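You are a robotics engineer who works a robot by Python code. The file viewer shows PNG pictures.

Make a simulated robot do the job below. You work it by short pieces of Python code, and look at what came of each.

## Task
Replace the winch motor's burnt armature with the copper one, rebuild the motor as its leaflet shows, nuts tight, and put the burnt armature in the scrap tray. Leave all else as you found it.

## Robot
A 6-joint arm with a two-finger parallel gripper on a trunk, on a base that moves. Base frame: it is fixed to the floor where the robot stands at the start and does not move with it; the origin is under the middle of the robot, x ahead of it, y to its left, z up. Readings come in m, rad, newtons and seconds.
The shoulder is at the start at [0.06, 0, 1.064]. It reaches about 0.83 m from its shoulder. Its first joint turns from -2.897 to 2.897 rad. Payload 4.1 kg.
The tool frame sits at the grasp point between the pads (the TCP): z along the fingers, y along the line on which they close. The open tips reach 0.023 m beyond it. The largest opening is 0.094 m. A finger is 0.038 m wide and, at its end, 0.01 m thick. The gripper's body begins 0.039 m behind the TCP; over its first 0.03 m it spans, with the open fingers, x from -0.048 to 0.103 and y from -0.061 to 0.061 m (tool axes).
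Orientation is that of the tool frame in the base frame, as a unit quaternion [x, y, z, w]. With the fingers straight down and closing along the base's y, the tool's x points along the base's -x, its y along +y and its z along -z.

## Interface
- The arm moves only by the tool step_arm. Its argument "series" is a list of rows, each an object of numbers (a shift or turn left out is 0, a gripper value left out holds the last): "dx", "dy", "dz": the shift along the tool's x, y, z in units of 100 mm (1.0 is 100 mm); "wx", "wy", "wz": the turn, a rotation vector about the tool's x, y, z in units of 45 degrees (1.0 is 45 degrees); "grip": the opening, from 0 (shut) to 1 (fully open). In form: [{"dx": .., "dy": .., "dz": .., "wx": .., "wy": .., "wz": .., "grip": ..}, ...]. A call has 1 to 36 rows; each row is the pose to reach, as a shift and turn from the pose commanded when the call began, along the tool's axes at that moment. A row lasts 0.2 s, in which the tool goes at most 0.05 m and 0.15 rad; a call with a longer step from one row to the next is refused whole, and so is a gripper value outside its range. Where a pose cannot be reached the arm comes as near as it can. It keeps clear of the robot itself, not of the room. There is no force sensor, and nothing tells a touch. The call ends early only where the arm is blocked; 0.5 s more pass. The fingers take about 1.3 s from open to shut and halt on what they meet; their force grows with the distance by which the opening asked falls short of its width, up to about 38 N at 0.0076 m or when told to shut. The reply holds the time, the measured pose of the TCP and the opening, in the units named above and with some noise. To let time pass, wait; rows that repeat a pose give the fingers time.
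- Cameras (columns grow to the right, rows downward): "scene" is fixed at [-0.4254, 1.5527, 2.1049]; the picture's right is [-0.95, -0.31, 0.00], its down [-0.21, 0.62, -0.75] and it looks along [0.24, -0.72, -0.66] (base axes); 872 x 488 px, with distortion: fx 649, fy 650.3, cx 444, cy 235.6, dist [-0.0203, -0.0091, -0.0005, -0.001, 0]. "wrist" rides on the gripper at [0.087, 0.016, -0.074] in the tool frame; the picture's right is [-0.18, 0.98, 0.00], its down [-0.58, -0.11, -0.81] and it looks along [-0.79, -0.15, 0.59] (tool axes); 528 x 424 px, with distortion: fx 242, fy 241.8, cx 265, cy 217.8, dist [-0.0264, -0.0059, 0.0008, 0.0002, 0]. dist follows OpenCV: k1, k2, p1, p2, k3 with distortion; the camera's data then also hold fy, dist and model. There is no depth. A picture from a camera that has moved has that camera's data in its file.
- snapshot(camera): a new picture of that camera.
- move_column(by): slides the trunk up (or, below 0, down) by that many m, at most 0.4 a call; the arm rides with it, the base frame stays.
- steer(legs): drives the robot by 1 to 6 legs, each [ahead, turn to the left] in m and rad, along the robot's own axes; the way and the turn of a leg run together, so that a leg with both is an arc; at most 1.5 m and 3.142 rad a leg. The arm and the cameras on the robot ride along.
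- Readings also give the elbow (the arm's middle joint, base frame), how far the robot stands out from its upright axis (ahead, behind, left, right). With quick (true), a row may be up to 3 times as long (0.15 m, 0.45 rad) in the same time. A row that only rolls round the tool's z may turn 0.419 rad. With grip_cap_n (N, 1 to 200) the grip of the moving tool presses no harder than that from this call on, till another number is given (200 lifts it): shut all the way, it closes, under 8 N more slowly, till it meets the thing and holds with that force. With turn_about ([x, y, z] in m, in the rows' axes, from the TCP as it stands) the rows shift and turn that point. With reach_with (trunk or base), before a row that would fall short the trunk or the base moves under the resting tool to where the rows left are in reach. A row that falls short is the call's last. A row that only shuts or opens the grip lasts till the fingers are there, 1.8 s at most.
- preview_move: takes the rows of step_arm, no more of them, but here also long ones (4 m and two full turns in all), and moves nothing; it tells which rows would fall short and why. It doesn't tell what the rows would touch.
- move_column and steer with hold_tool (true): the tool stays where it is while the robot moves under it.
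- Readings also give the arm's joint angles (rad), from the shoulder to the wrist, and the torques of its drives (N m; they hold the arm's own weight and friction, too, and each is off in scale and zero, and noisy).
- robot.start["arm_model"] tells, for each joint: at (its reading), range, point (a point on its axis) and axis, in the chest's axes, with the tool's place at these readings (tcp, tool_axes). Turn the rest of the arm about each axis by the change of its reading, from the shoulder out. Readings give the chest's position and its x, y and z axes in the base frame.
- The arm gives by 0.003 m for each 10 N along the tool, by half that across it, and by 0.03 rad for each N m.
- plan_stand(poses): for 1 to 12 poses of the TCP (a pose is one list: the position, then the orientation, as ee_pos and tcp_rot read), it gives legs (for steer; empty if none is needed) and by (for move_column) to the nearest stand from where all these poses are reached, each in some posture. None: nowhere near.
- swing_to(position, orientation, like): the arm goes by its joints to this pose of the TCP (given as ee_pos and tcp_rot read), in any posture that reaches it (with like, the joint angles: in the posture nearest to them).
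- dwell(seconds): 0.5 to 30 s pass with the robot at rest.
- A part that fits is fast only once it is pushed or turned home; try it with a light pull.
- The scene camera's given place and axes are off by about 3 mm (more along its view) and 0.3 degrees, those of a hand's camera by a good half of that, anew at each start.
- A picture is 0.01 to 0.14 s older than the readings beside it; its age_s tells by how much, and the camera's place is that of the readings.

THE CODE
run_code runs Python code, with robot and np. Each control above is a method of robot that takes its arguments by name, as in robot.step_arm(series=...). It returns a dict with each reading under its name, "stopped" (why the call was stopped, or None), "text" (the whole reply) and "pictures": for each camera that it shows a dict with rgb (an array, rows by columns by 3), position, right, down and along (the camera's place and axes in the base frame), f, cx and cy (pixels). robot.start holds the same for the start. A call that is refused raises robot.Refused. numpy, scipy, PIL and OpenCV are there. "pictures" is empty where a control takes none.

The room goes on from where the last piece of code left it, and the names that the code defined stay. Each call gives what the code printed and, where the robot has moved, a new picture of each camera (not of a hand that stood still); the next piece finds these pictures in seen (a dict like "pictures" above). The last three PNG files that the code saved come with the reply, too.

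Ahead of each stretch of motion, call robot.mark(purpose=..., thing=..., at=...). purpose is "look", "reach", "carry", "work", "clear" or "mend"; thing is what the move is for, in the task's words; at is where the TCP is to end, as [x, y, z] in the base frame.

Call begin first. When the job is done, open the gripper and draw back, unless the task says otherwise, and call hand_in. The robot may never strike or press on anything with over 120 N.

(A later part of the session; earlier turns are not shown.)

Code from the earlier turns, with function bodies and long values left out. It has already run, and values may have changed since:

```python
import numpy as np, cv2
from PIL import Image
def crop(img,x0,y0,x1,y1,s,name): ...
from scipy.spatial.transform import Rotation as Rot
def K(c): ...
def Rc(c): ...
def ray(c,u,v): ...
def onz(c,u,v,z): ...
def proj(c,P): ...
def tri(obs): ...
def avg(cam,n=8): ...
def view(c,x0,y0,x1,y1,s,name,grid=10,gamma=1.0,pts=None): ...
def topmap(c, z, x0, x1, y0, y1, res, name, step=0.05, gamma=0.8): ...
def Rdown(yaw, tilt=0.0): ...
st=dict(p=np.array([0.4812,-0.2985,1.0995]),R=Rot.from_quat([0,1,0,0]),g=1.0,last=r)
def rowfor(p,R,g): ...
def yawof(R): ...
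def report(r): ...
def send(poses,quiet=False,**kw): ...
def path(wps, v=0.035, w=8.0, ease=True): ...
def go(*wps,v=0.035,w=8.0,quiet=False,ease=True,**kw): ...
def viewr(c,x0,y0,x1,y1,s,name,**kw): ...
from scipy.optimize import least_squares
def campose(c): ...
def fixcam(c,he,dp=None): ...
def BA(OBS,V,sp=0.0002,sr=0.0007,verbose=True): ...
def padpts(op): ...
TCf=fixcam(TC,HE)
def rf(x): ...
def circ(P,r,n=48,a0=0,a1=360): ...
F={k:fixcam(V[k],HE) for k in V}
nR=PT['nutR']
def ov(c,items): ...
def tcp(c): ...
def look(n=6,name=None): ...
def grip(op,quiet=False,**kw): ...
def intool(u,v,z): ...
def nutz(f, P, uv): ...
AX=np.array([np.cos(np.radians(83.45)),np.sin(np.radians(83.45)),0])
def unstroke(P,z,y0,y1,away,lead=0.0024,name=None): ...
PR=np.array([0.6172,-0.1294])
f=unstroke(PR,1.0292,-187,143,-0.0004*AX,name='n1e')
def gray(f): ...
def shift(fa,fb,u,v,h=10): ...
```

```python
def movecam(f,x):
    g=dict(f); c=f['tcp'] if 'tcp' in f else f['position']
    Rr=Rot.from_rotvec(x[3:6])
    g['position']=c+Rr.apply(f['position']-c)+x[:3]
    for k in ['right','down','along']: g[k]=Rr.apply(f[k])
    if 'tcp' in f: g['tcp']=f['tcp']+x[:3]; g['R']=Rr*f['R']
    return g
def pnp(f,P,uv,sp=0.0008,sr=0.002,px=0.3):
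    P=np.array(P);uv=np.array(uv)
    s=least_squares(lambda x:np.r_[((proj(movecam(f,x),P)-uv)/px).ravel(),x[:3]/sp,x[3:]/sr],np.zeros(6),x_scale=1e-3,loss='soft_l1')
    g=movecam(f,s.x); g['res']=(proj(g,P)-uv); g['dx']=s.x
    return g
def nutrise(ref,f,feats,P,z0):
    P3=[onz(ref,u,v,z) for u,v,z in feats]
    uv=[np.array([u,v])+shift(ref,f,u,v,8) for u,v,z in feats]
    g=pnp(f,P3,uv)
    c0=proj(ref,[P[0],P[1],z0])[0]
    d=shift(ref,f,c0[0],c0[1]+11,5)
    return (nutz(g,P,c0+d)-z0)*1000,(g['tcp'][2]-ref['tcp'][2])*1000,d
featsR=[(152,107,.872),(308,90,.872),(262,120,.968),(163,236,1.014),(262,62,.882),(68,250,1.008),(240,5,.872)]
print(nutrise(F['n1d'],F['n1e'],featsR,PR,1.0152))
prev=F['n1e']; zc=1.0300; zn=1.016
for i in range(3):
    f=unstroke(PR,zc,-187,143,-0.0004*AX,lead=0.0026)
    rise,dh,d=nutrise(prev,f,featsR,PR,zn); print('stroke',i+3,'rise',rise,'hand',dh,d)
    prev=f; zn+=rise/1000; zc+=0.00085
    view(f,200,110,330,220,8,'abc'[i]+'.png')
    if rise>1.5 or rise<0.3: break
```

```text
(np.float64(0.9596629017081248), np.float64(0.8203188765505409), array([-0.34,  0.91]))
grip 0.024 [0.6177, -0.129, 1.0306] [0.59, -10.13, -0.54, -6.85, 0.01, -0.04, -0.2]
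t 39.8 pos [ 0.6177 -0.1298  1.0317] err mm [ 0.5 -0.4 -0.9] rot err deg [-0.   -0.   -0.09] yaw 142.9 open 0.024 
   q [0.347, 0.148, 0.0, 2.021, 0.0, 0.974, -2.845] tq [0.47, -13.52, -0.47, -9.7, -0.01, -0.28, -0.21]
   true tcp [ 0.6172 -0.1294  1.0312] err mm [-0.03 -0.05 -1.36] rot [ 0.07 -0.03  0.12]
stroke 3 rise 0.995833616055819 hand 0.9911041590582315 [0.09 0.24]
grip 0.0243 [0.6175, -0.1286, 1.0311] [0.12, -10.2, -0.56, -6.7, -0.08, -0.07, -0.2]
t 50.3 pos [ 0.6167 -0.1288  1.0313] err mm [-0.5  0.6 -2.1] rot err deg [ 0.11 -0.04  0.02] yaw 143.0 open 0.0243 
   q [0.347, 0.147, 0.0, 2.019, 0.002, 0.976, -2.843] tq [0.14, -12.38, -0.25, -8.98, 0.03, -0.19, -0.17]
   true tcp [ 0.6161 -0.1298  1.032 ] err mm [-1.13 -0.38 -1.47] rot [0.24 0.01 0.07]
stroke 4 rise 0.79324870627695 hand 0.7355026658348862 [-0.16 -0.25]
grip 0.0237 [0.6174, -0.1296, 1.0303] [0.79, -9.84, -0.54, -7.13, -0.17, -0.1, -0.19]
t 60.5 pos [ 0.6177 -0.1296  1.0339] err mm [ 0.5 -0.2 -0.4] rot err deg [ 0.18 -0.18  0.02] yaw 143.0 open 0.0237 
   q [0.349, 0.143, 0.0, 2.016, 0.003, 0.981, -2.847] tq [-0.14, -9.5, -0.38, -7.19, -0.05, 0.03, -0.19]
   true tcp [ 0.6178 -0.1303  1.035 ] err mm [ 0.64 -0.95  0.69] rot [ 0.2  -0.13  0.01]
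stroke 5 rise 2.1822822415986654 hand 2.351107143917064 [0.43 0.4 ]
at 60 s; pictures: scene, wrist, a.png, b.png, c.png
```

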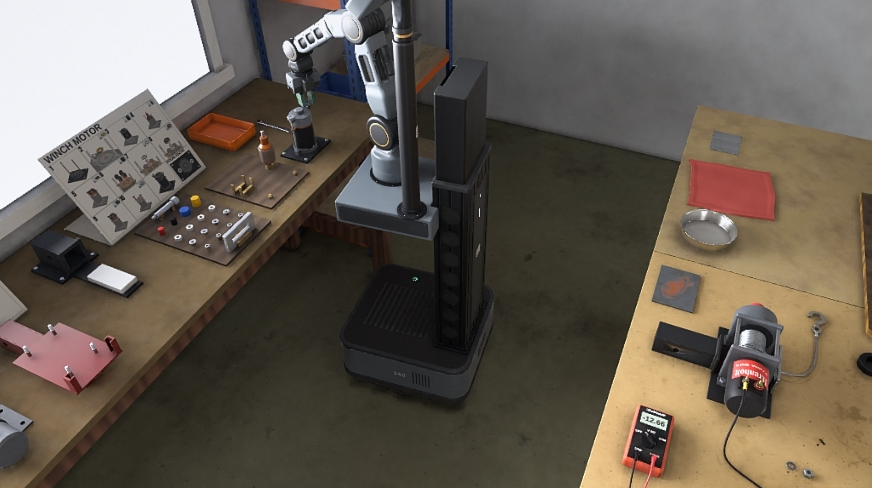

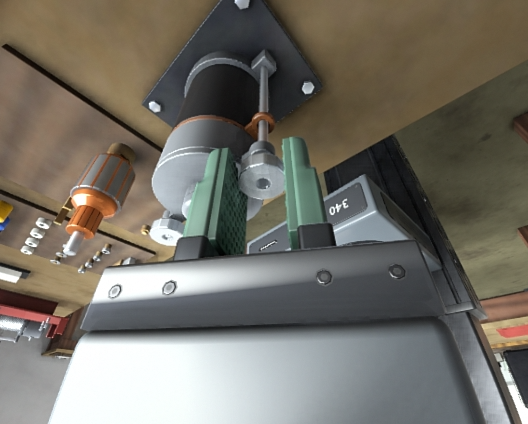

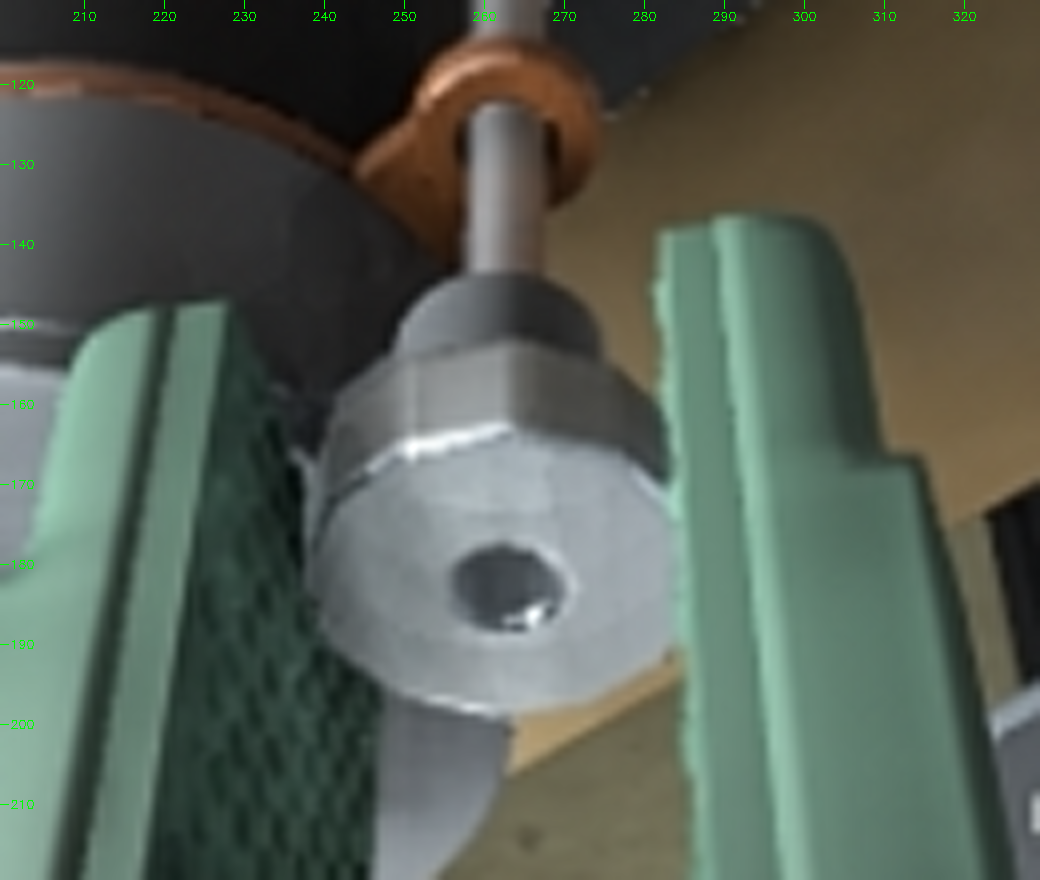

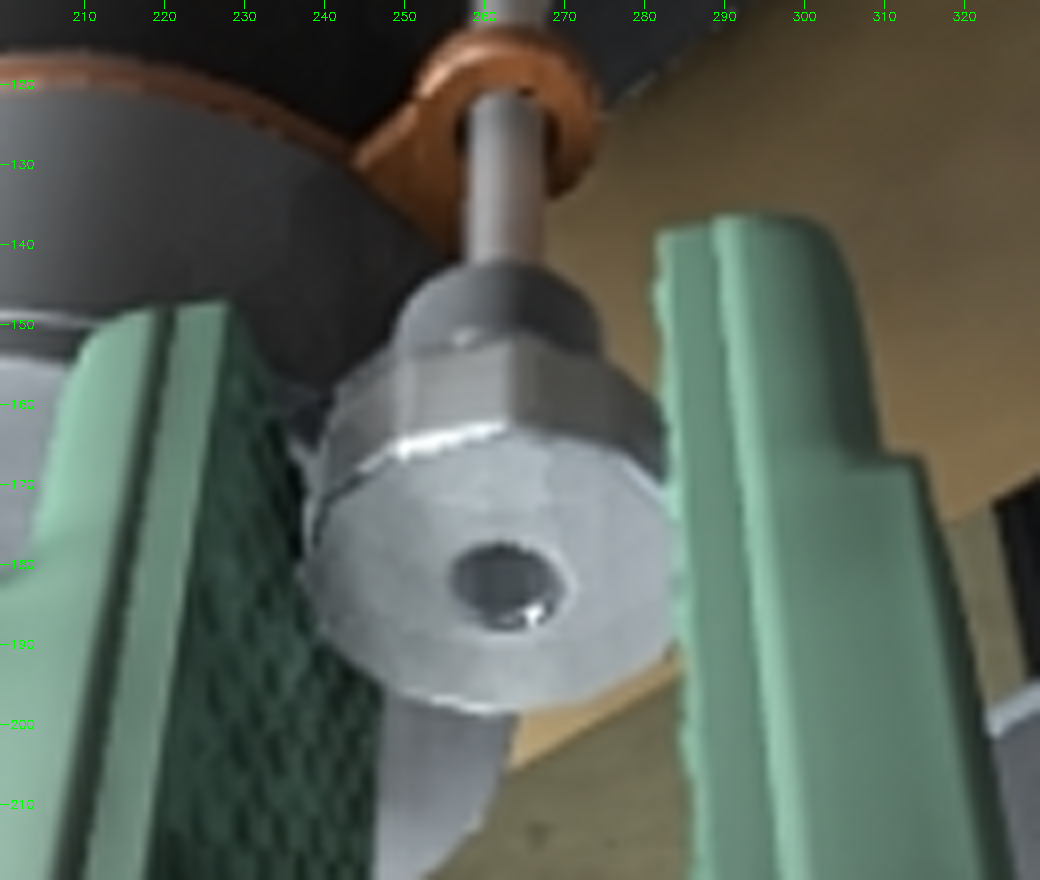

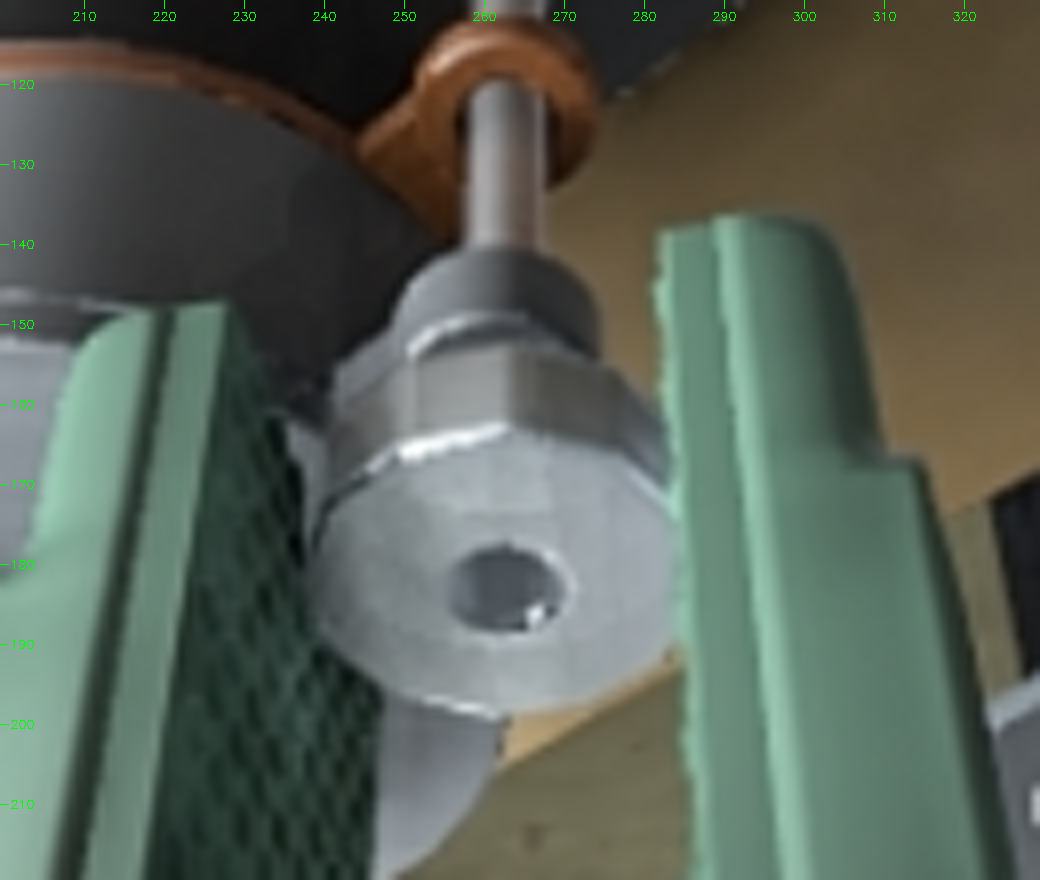

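```python
F['n1z']=f
def sweep(fa,fb,x0,x1,y0,y1,zs,res=0.001):
    out=[]
    for z in zs:
        A=[cv2.cvtColor(topmap(q,z,x0,x1,y0,y1,res,None,step=0,gamma=1),cv2.COLOR_RGB2GRAY).astype(np.float32) for q in (fa,fb)]
        A=[cv2.GaussianBlur(a,(0,0),1.5)-cv2.GaussianBlur(a,(0,0),8) for a in A]
        out.append(np.corrcoef(A[0].ravel(),A[1].ravel())[0,1])
    i=int(np.argmax(out)); return round(zs[i],4),round(out[i],3)
zs=np.arange(0.85,0.875,0.0005)
for a,b in [('W1','W3'),('W2','W3'),('W2','W4'),('W1','W4'),('W1','n1b'),('n1c','n1b'),('n1c','W4')]:
    print(a,b,sweep(F[a],F[b],0.55,0.66,-0.30,-0.20,zs))
topmap(F['W1'],0.863,0.42,0.8,-0.45,0.0,0.0005,'a.png');
topmap(F['W3'],0.863,0.42,0.8,-0.45,0.0,0.0005,'b.png');
```

```text
W1 W3 (np.float64(0.8585), np.float64(0.058))
W2 W3 (np.float64(0.8565), np.float64(0.082))
W2 W4 (np.float64(0.8655), np.float64(0.071))
W1 W4 (np.float64(0.863), np.float64(0.053))
W1 n1b (np.float64(0.861), np.float64(0.104))
n1c n1b (np.float64(0.875), np.float64(-0.026))
n1c W4 (np.float64(0.8545), np.float64(0.014))
at 60 s; pictures: a.png, b.png
```

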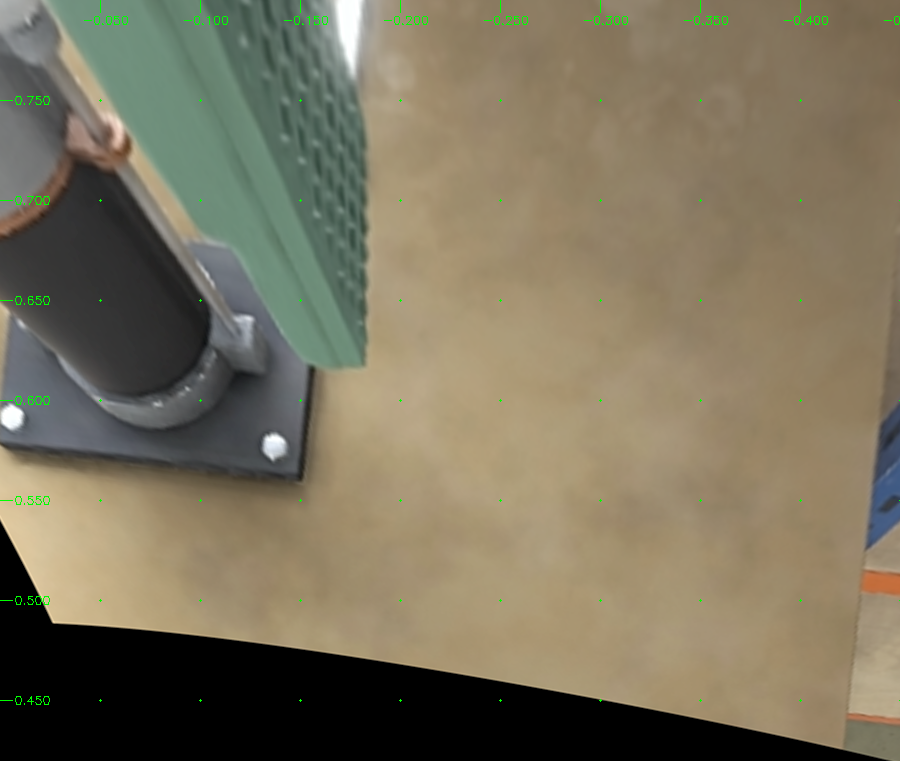

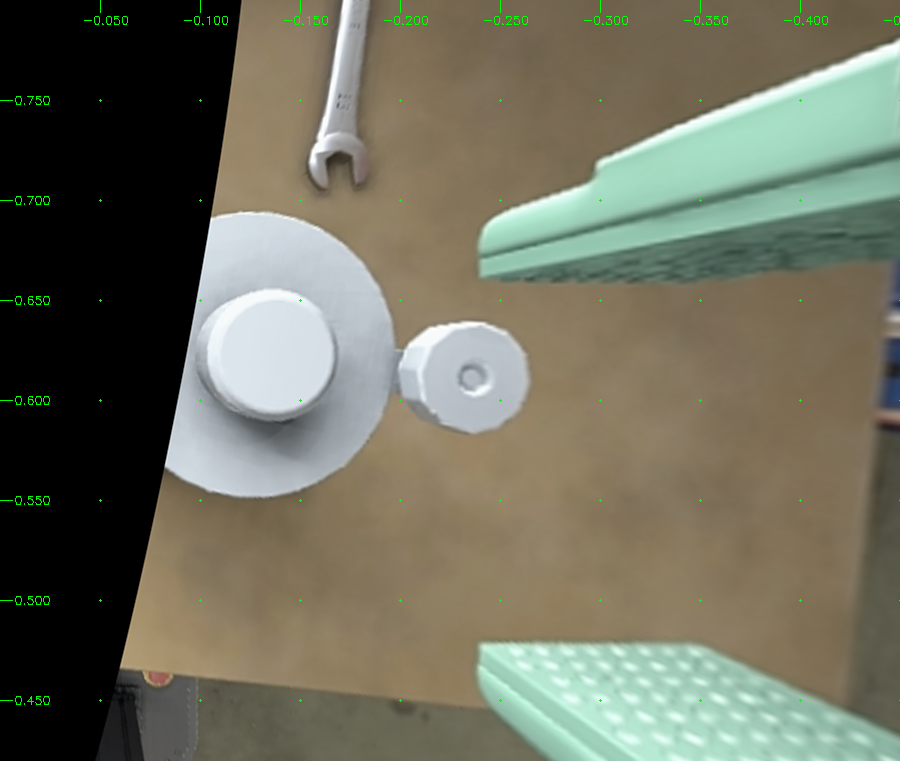

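```python
for z in [0.858,0.861,0.864,0.867]:
    a=np.array([onz(F['W0'],u,v,z) for u,v in [(207,153.2),(300,148),(355,145)]]); b=np.array([onz(F['W4'],u,v,z) for u,v in [(130,177.6),(290,168.8),(370,164.3)]])
    print(z,np.polyval(np.polyfit(a[:,1],a[:,0],1),-0.2),np.polyval(np.polyfit(b[:,1],b[:,0],1),-0.2),np.degrees(np.polyfit(b[:,1],b[:,0],1)[0]))
NUT1=np.array([0.52,-0.25])
robot.mark(purpose='carry',thing='right nut',at=[*NUT1,0.887])
r=go(([0.6172,-0.1294,1.052],143),v=0.008,quiet=True)
r=go(([0.60,-0.17,1.06],110),([0.54,-0.24,1.0],30),([*NUT1,0.93],-6.5),([*NUT1,0.895],-6.5))
f=look(name='p1')
view(f,200,110,330,220,8,'a.png')
```

```text
0.858 0.45192345449577814 0.4460912495473418 6.826730609746691
0.861 0.4495670209744284 0.44885512143547956 6.826730609746721
0.864 0.4472105874530788 0.4516189933236173 6.826730609746701
0.867 0.44485415393172906 0.4543828652117552 6.826730609746712
t 66.2 pos [ 0.5203 -0.2499  0.8954] err mm [0.3 0.1 0.4] rot err deg [ 0.11 -0.01  0.08] yaw -6.4 open 0.0237 
   q [0.766, 0.394, 0.0, 2.192, 0.003, 0.559, -0.658] tq [0.6, -11.94, -0.41, -4.71, 0.03, -0.03, -0.21]
   true tcp [ 0.5205 -0.2502  0.8952] err mm [ 0.51 -0.23  0.22] rot [0.09 0.02 0.19]
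at 66 s; pictures: scene, wrist, a.png
```

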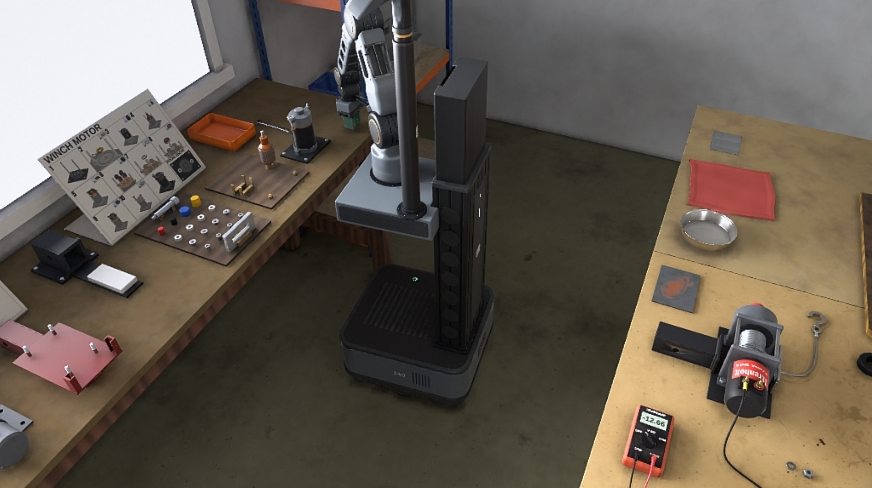

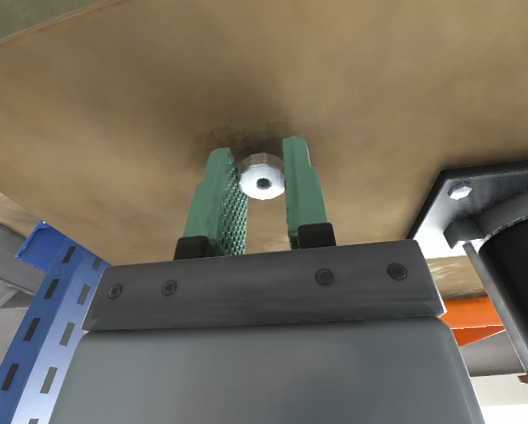

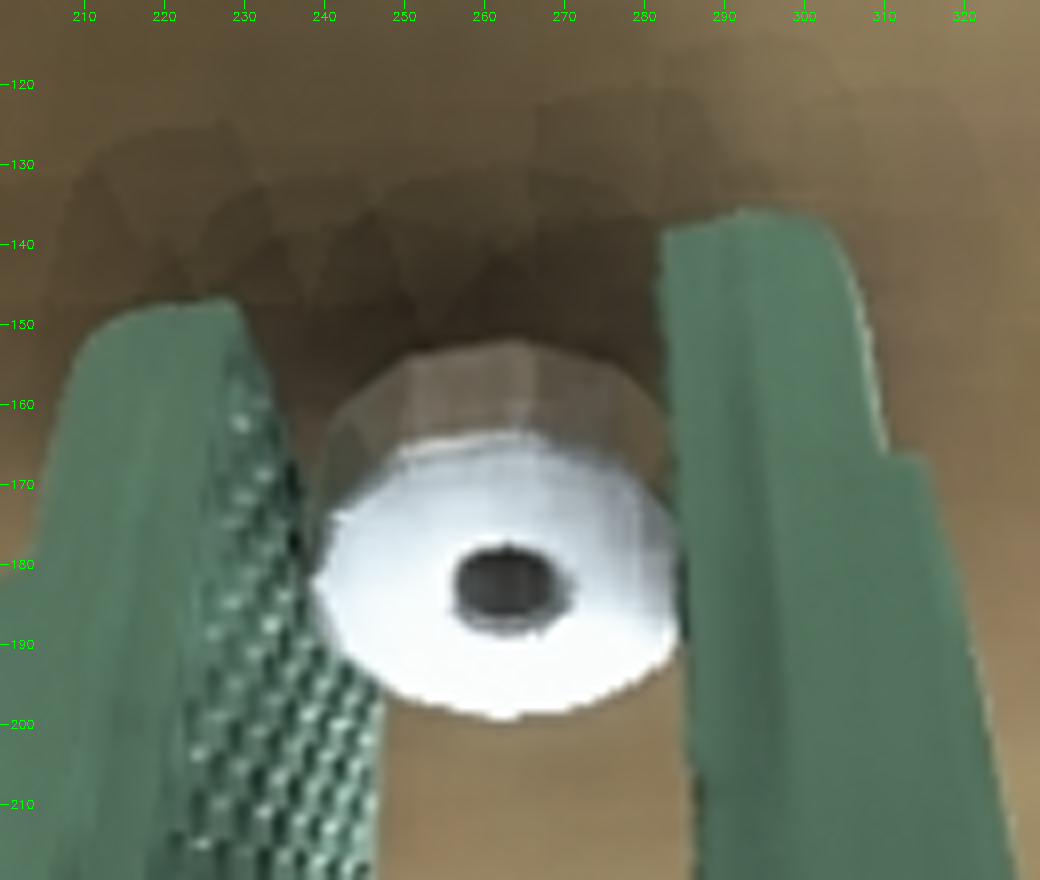

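```python
r=go(([*NUT1,0.8852],),v=0.005)
f=look(name='p1b')
robot.mark(purpose='clear',thing='right nut',at=[*NUT1,0.93])
grip(0.034)
f2=look(name='p1c')
print(shift(f,f2,262,183,6), nutz(TCf,[0,0],(262.8,183.5)))
view(f,200,110,330,220,8,'a.png');view(f2,200,110,330,220,8,'b.png')
```

```text
t 66.9 pos [ 0.5217 -0.2503  0.8862] err mm [ 1.7 -0.3  1. ] rot err deg [0.   0.   0.08] yaw -6.4 open 0.0237 
   q [0.766, 0.415, 0.0, 2.192, 0.003, 0.534, -0.66] tq [0.26, -10.0, -0.44, -3.9, 0.0, 0.0, -0.14]
   true tcp [ 0.5206 -0.2508  0.8879] err mm [ 0.62 -0.82  2.67] rot [ 0.07 -0.14  0.2 ]
t 67.6 pos [ 0.5202 -0.249   0.885 ] err mm [ 0.2  1.  -0.2] rot err deg [-0.01 -0.11  0.08] yaw -6.4 open 0.0341 
   q [0.766, 0.421, 0.0, 2.192, 0.003, 0.529, -0.658] tq [0.42, -11.91, -0.57, -4.76, 0.07, 0.05, -0.18]
   true tcp [ 0.5201 -0.2493  0.885 ] err mm [ 0.13  0.7  -0.21] rot [ 0.05 -0.14  0.23]
[0.02 3.15] 0.013162232779141081
at 68 s; pictures: scene, wrist, a.png, b.png
```

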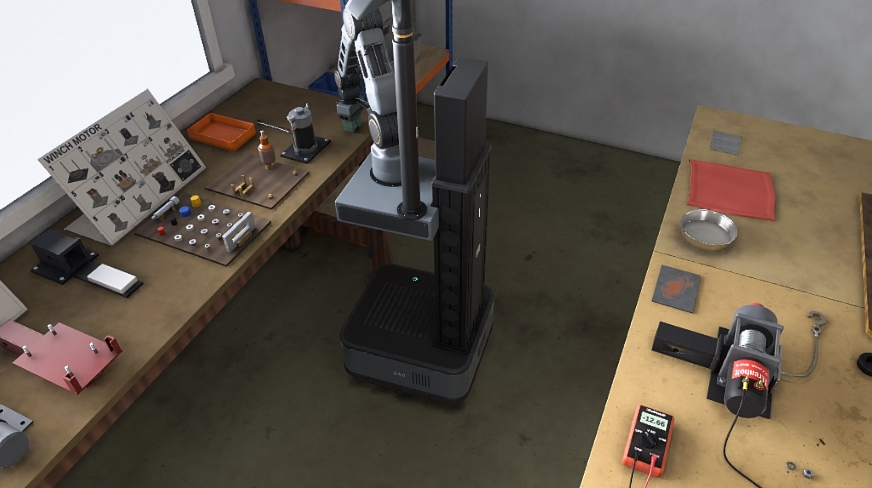

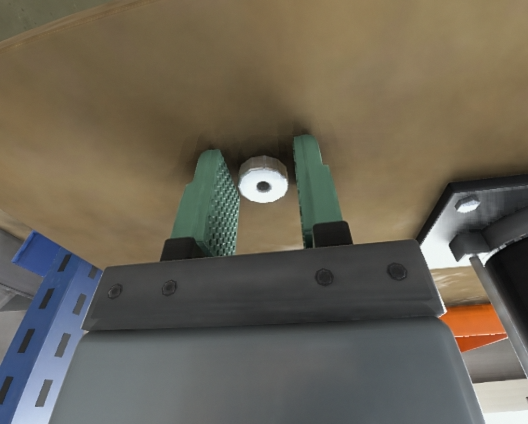

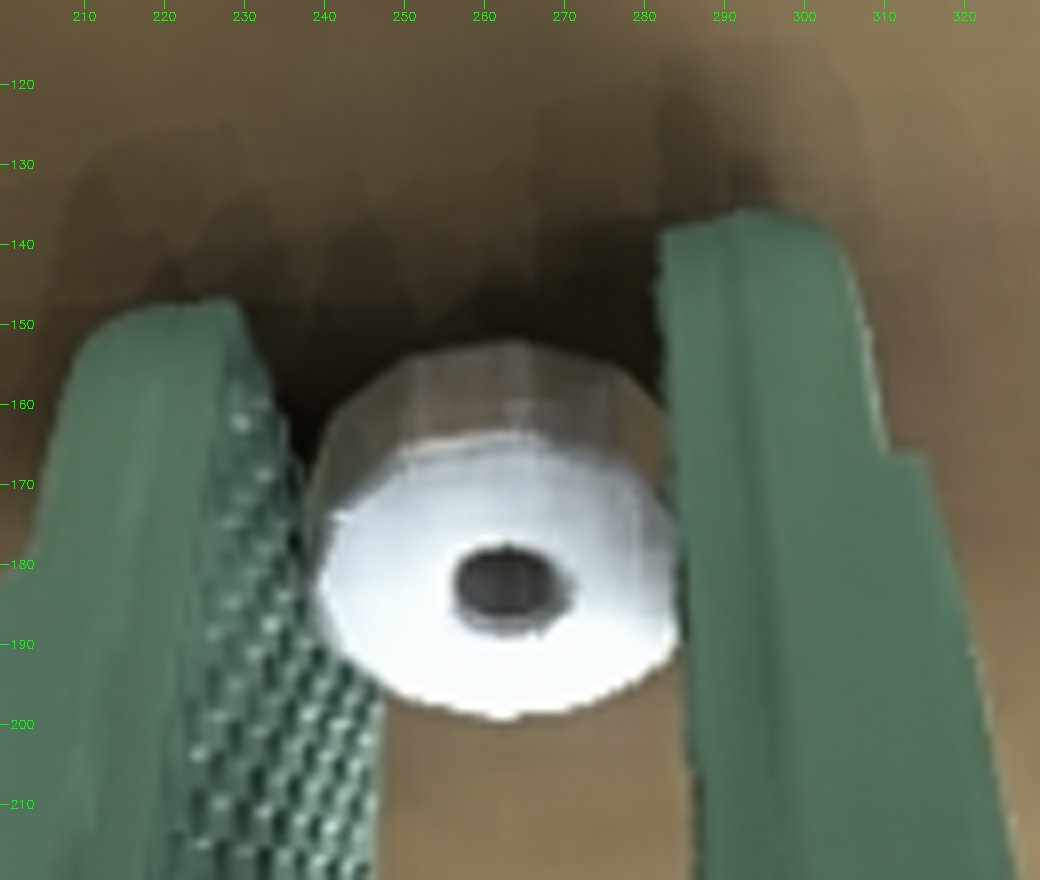

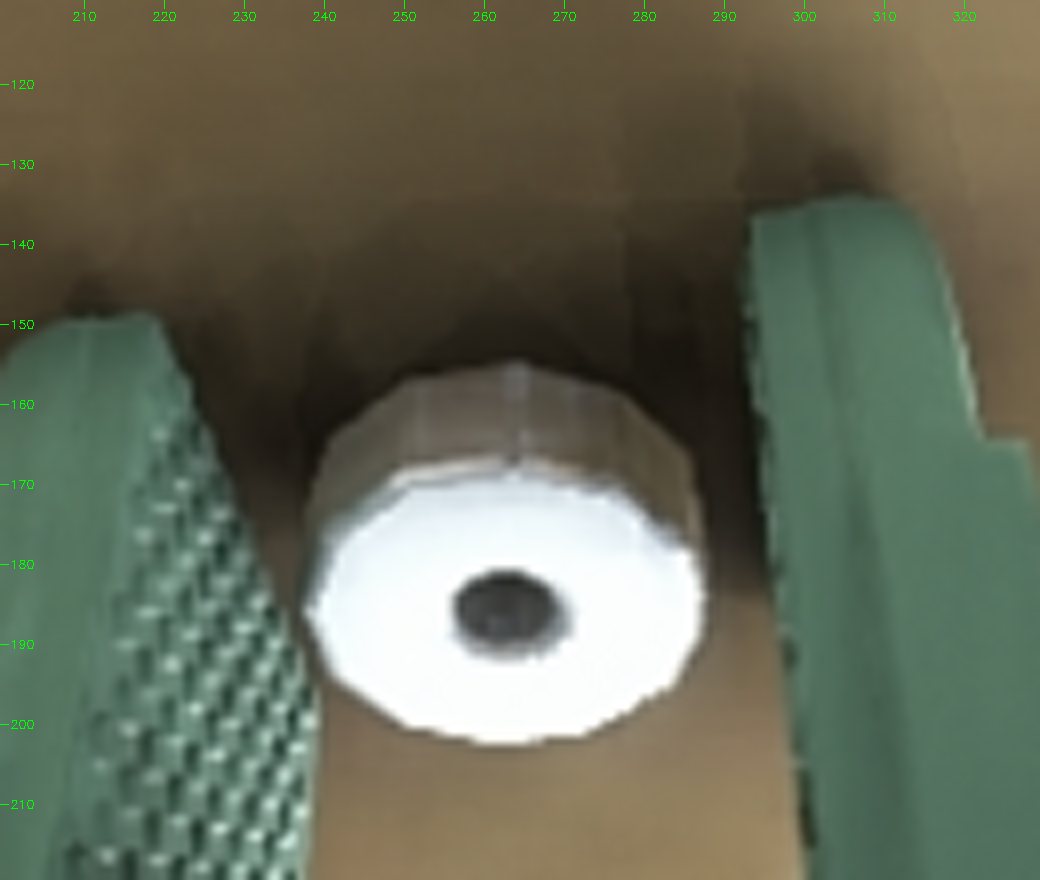

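```python
PL=np.array([0.6280,-0.0356])
for uv in [(80,148.5),(87,160),(106,171),(118,172.3),(125,167.5),(115,146),(87.5,137.5)]:
    d=onz(F['W4'],*uv,nR[2]-0.0005)[:2]-PL; print(round(np.hypot(*d)*1000,1),round(np.degrees(np.arctan2(d[1],d[0]))%30,1))
robot.mark(purpose='reach',thing='left nut',at=[*PL,1.029])
r=go(([*NUT1,0.92],-6.5),([0.53,-0.24,1.02],-25),([0.59,-0.12,1.07],-105),([*PL,1.05],-172,0,0.032),w=8.3)
f=look(name='l0')
view(f,200,100,330,210,8,'a.png',pts=ov(f,[([*PL,1.0143],0.013)]))
view(f,280,20,480,200,6,'b.png',pts=ov(f,[([*PR,1.013],0.003)]))
```

```text
12.5 20.7
12.2 2.2
12.9 28.0
13.5 0.6
13.0 4.1
13.1 23.2
13.6 28.0
t 72.7 pos [ 0.6286 -0.0353  1.0507] err mm [0.6 0.3 0.7] rot err deg [-0.24  0.21  0.02] yaw -172.0 open 0.0321 
   q [0.094, 0.093, 0.0, 2.025, -0.003, 1.026, 2.908] tq [0.57, -9.3, -0.51, -6.95, 0.07, -0.11, -0.24]
   true tcp [ 0.6296 -0.0355  1.0502] err mm [1.64 0.15 0.24] rot [-0.05  0.23  0.11]
at 73 s; pictures: scene, wrist, a.png, b.png
```

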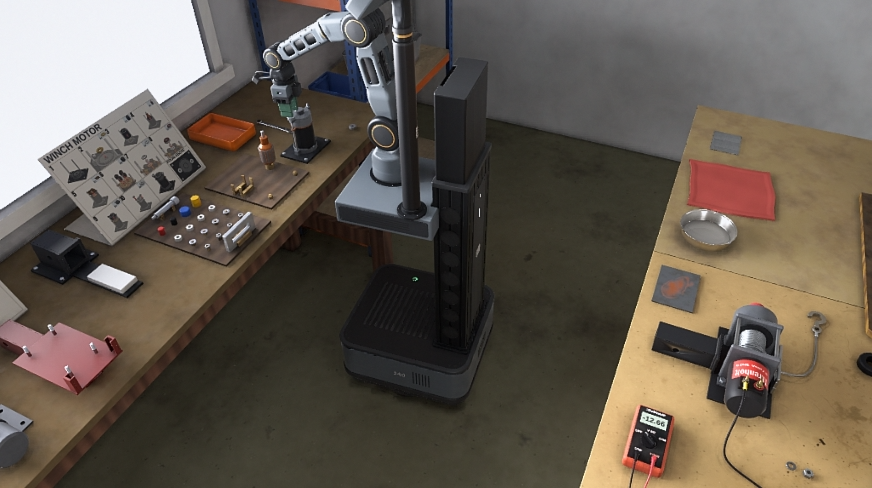

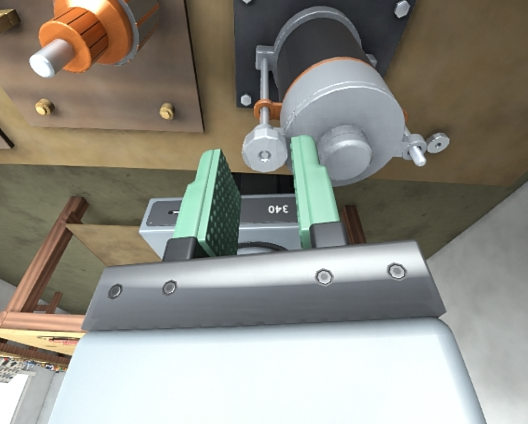

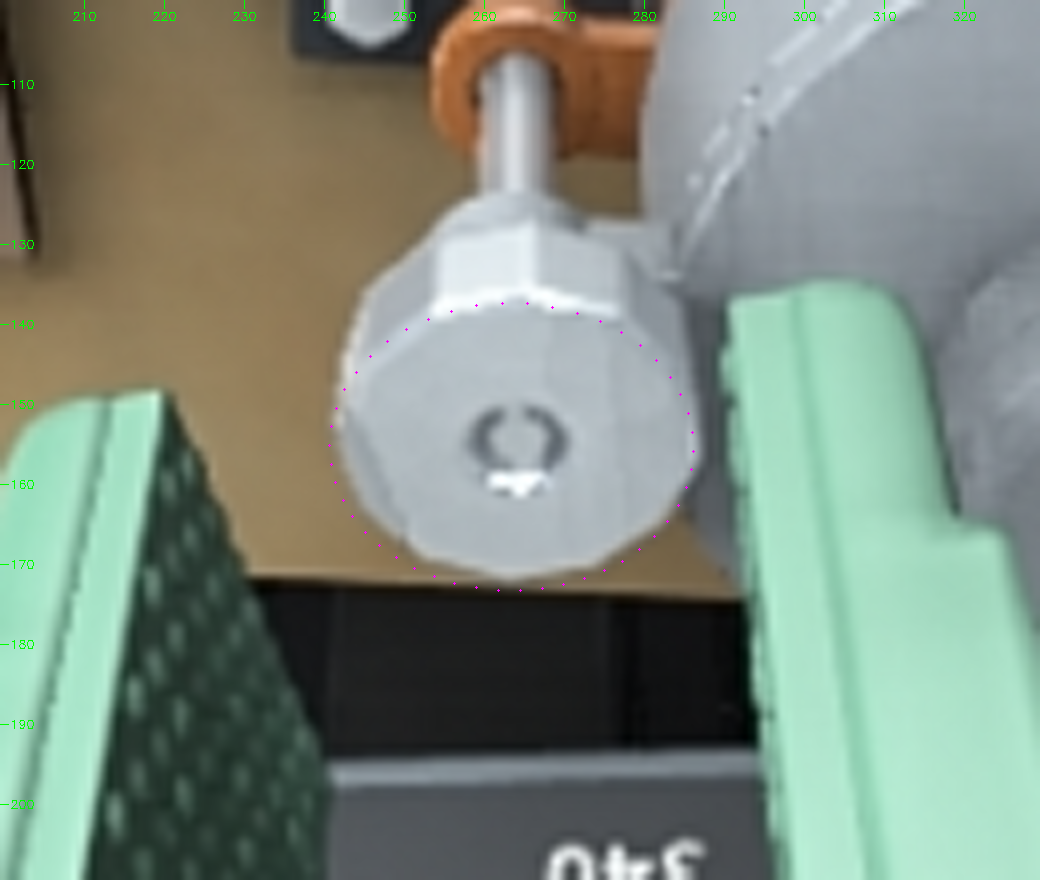

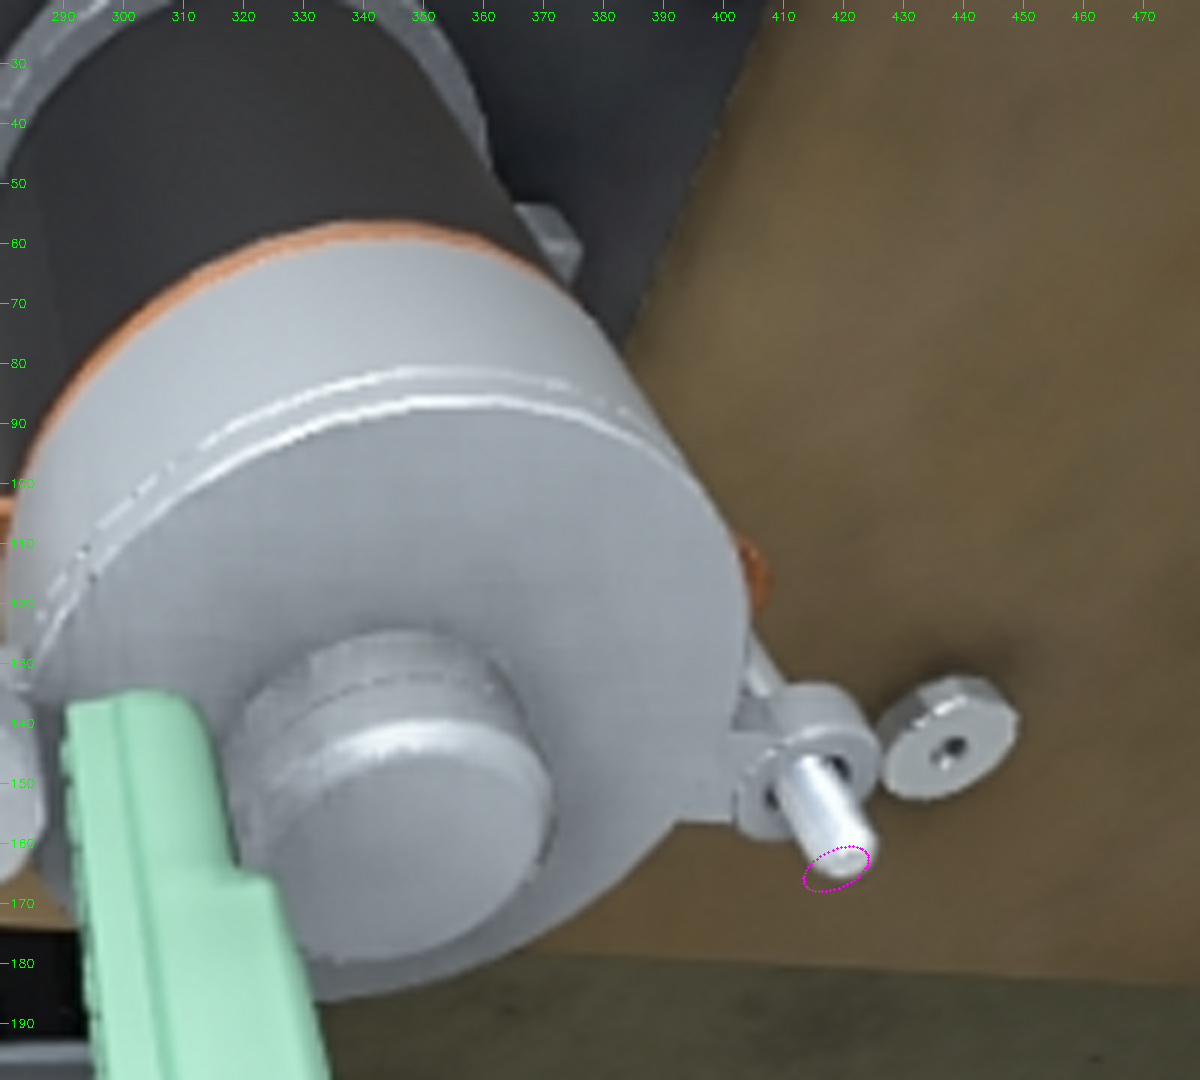

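```python
def fused(f,wc=0.5):
    # blend the commanded place, the TCP reading and the camera's reading (free air only)
    e=np.array(st['last']['ee_pos']); P=wc*st['p']+(1-wc)*(e+f['tcp'])/2
    return movecam(f,np.r_[P-f['tcp'],0,0,0])
F['l0']=g=fused(F['l0']); est=onz(g,264.2,155,1.0143); print(est, nutz(g,PR,(420,162.5)))
PL=(PL+est[:2])/2; print(PL)
r=go(([*PL,1.0288],-172),v=0.01,quiet=True)
robot.mark(purpose='work',thing='left nut',at=[*PL,1.034])
r=grip(0)
r=go(([*PL,1.0305],158),w=22)
prev=look(name='l1')
view(prev,200,110,330,220,8,'a.png')
```

```text
[ 0.6281 -0.0361  1.0143] 1.0127131615944578
[ 0.6281 -0.0359]
t 74.8 pos [ 0.6272 -0.0366  1.0287] err mm [-0.9 -0.7 -0.1] rot err deg [-0.24  0.21  0.15] yaw -171.9 open 0.0239 
   q [0.096, 0.124, 0.0, 2.061, -0.003, 0.96, 2.904] tq [-0.14, -9.66, -0.68, -6.82, 0.17, 0.03, -0.23]
t 78.8 pos [ 0.6278 -0.0353  1.0296] err mm [-0.3  0.6 -0.9] rot err deg [0.04 0.23 0.32] yaw 158.3 open 0.0239 
   q [0.098, 0.122, 0.0, 2.059, 0.0, 0.963, -2.862] tq [1.27, -11.33, -0.68, -7.9, -0.47, -0.51, -0.19]
   true tcp [ 0.6266 -0.035   1.0287] err mm [-1.44  0.87 -1.75] rot [0.13 0.18 0.44]
at 79 s; pictures: scene, wrist, a.png
```

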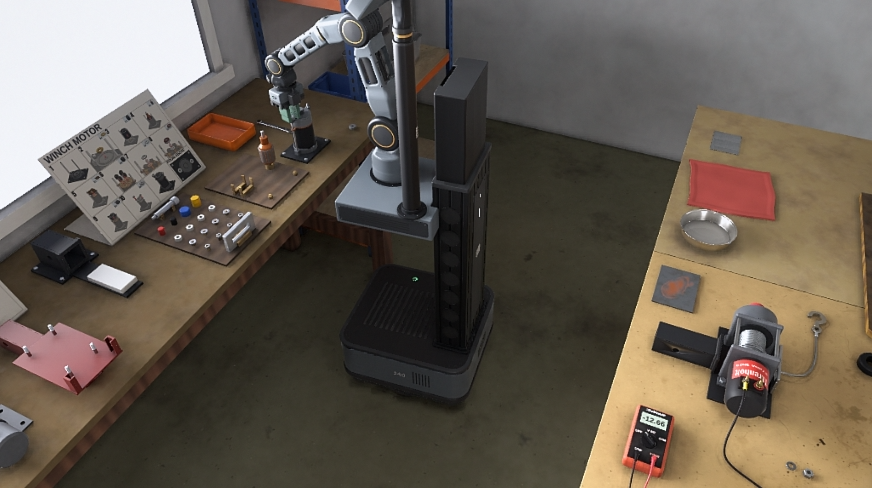

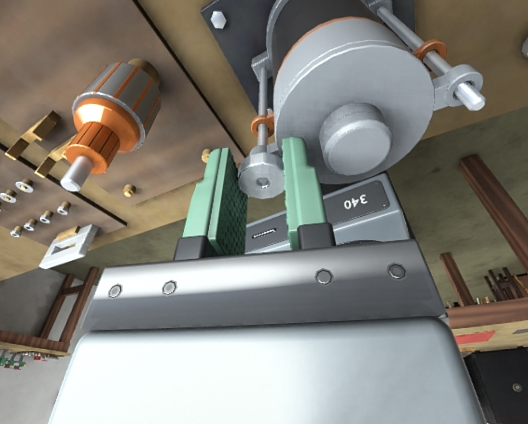

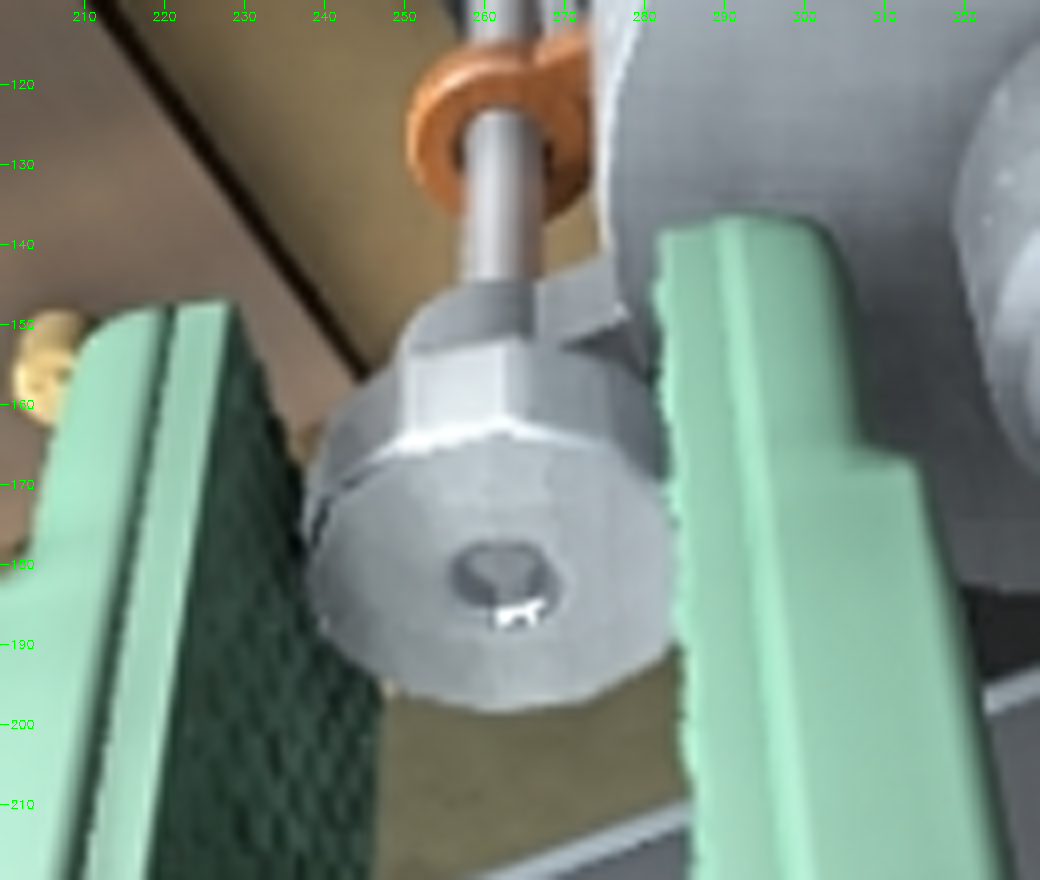

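```python
featsL=[(218,20,.872),(262,120,.968),(476,103,1.013),(262,66,.882),(70,184,1.008),(130,191,.88),(425,50,.968)]
zc=1.0295; zn=1.0152
for i in range(5):
    f=unstroke(PL,zc,-172,158,0.0004*AX,lead=0.0026)
    rise,dh,d=nutrise(prev,f,featsL,PL,zn); print('stroke',i+2,'rise',rise,'hand',dh,d)
    prev=f; zn+=rise/1000; zc+=0.0009
    if rise>1.5 or rise<0.3: break
view(f,200,110,330,220,8,'a.png')
```

```text
grip 0.0239 [0.6277, -0.0363, 1.0293] [0.97, -9.69, -0.43, -6.99, -0.15, 0.01, -0.21]
t 88.7 pos [ 0.6286 -0.037   1.0296] err mm [ 0.5 -1.1 -2.5] rot err deg [ 0.11 -0.02 -0.01] yaw 158.0 open 0.0239 
   q [0.099, 0.119, 0.0, 2.061, 0.002, 0.958, -2.857] tq [0.23, -11.55, -0.3, -8.58, -0.12, -0.2, -0.22]
   true tcp [ 0.6279 -0.0353  1.0299] err mm [-0.13  0.56 -2.21] rot [ 0.08 -0.14  0.09]
stroke 2 rise 1.285049488010781 hand 0.7545246208602308 [0.19 1.78]
grip 0.0246 [0.6289, -0.0356, 1.0297] [0.49, -9.42, -0.23, -6.79, -0.01, -0.02, -0.15]
t 98.3 pos [ 0.6282 -0.0355  1.0316] err mm [ 0.1  0.4 -1.4] rot err deg [-0.18  0.27  0.1 ] yaw 158.1 open 0.0246 
   q [0.096, 0.119, 0.0, 2.056, -0.003, 0.969, -2.855] tq [0.56, -11.93, -0.49, -8.61, 0.09, -0.18, -0.2]
   true tcp [ 0.6272 -0.0366  1.0313] err mm [-0.91 -0.7  -1.67] rot [-0.09  0.23  0.2 ]
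stroke 3 rise 0.5732812899927886 hand 1.3660531857846436 [ 0.4  -1.48]
grip 0.024 [0.6284, -0.0352, 1.03] [0.07, -9.54, -0.43, -6.84, 0.08, -0.05, -0.13]
t 108.3 pos [ 0.6276 -0.0358  1.0328] err mm [-0.5  0.1 -1.1] rot err deg [-0.11  0.02  0.21] yaw 158.2 open 0.024 
   q [0.096, 0.115, 0.0, 2.058, -0.003, 0.969, -2.855] tq [0.37, -12.48, -0.58, -9.81, 0.02, -0.19, -0.15]
   true tcp [ 0.629  -0.0363  1.0328] err mm [ 0.92 -0.46 -1.06] rot [0.   0.1  0.26]
stroke 4 rise 0.8194902390532555 hand 0.7045868193977789 [-0.39  0.33]
grip 0.0242 [0.6274, -0.0358, 1.032] [0.85, -8.93, -0.69, -6.67, 0.16, 0.01, -0.18]
t 118.5 pos [ 0.6284 -0.0345  1.0354] err mm [0.3 1.4 0.6] rot err deg [-0.09  0.13  0.32] yaw 158.3 open 0.0242 
   q [0.096, 0.113, 0.0, 2.051, -0.002, 0.977, -2.857] tq [-0.01, -9.24, -0.31, -6.64, -0.04, -0.15, -0.11]
   true tcp [ 0.6277 -0.0365  1.0355] err mm [-0.34 -0.62  0.71] rot [0.08 0.2  0.31]
stroke 5 rise 2.86664156191363 hand 2.823121856547983 [-0.17 -0.07]
at 119 s; pictures: scene, wrist, a.png
```

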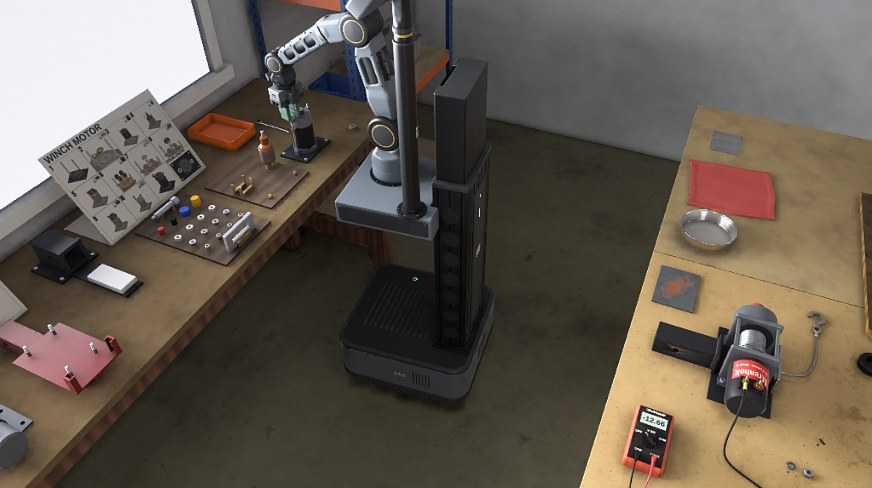

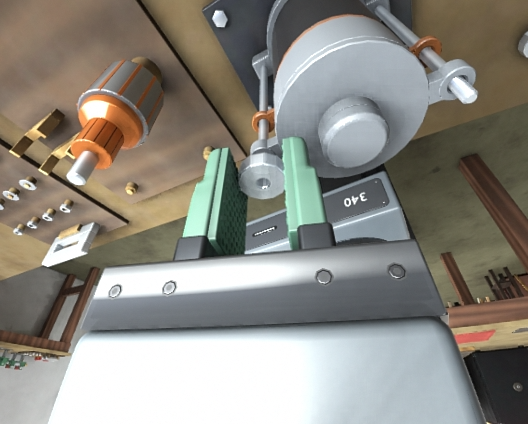

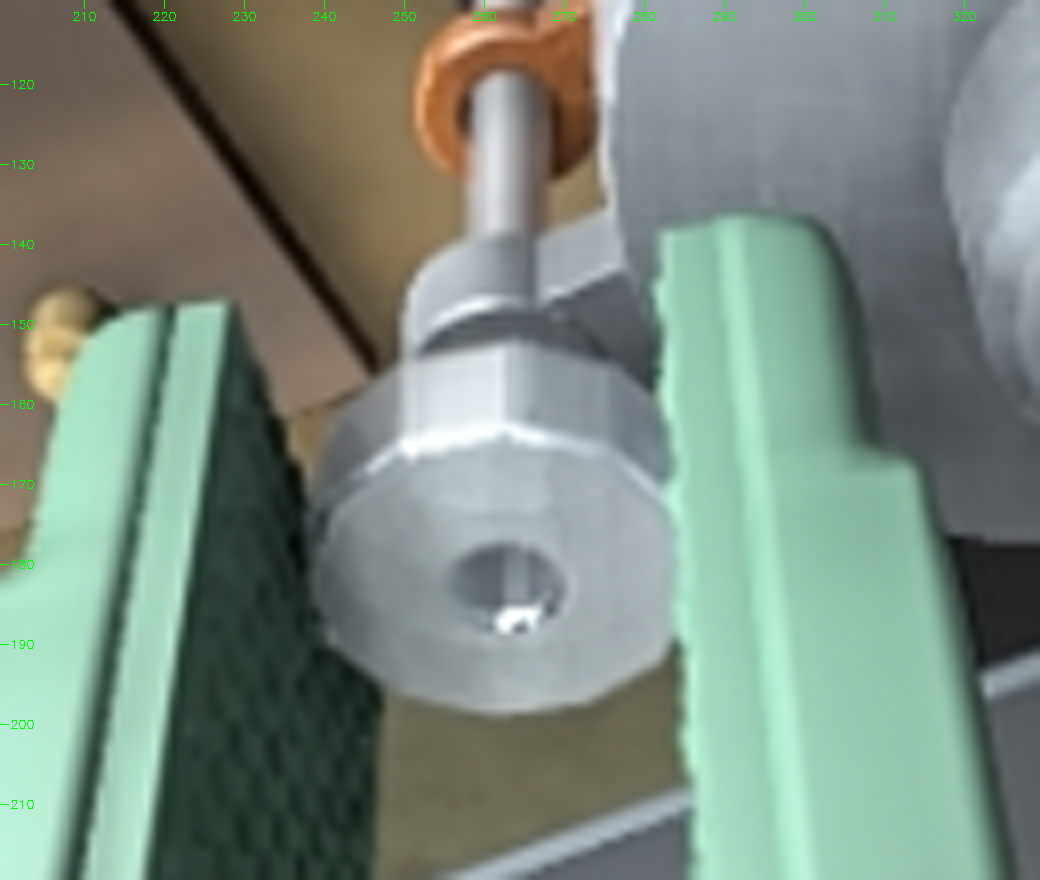

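```python
F['l1z']=f
NUT2=np.array([0.513,-0.31])
robot.mark(purpose='carry',thing='left nut',at=[*NUT2,0.887])
r=go(([*PL,1.056],158),v=0.009,quiet=True)
r=go(([0.615,-0.08,1.07],120),([0.54,-0.26,1.03],25),([*NUT2,0.93],-6.5),([*NUT2,0.895],-6.5),quiet=True)
r=go(([*NUT2,0.8865],),v=0.005)
robot.mark(purpose='clear',thing='left nut',at=[*NUT2,0.92])
grip(0.036)
f2=look(name='p2c')
view(f2,200,110,330,220,8,'a.png')
MC=(PL+PR)/2; print(MC,np.degrees(np.arctan2(*(PL-PR)[::-1])))
robot.mark(purpose='reach',thing='end cap',at=[*MC,1.06])
r=go(([*NUT2,0.925],-6.5),([0.53,-0.28,1.03],-6.5,0,0.045),([0.60,-0.12,1.07],-6.5,0,0.05),([*MC,1.055],-6.5,0,0.05))
f=look(name='c0'); F['c0']=f=fused(f)
view(f,160,40,370,220,6,'b.png',pts=ov(f,[([*PL,1.0128],0.003),([*PR,1.0128],0.003),([*MC,1.003],0.036),([*MC,1.016],0.0147)]))
```

```text
t 125.8 pos [ 0.5129 -0.31    0.8871] err mm [-0.1  0.   0.6] rot err deg [-0.22  0.13  0.19] yaw -6.3 open 0.0242 
   q [0.885, 0.496, 0.0, 2.044, -0.005, 0.6, -0.77] tq [0.92, -11.62, -0.49, -4.85, 0.02, -0.06, -0.15]
t 126.5 pos [ 0.5132 -0.3099  0.8863] err mm [ 0.2  0.1 -0.2] rot err deg [-0.11  0.12  0.2 ] yaw -6.3 open 0.036 
   q [0.885, 0.499, 0.0, 2.046, -0.005, 0.597, -0.77] tq [0.25, -13.15, -0.32, -5.03, -0.04, -0.04, -0.14]
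   true tcp [ 0.5134 -0.3104  0.8862] err mm [ 0.45 -0.36 -0.33] rot [-0.16  0.07  0.18]
[ 0.6226 -0.0826] 83.37184361707638
t 129.9 pos [ 0.6227 -0.0817  1.0544] err mm [ 0.1  0.9 -0.6] rot err deg [-0.22  0.24  0.08] yaw -6.4 open 0.0502 
   q [0.223, 0.093, 0.0, 2.011, -0.005, 1.042, -0.108] tq [0.48, -9.54, -0.39, -6.96, 0.04, 0.02, -0.2]
   true tcp [ 0.6239 -0.0822  1.0562] err mm [1.31 0.43 1.17] rot [-0.3   0.18  0.27]
at 130 s; pictures: scene, wrist, a.png, b.png
```

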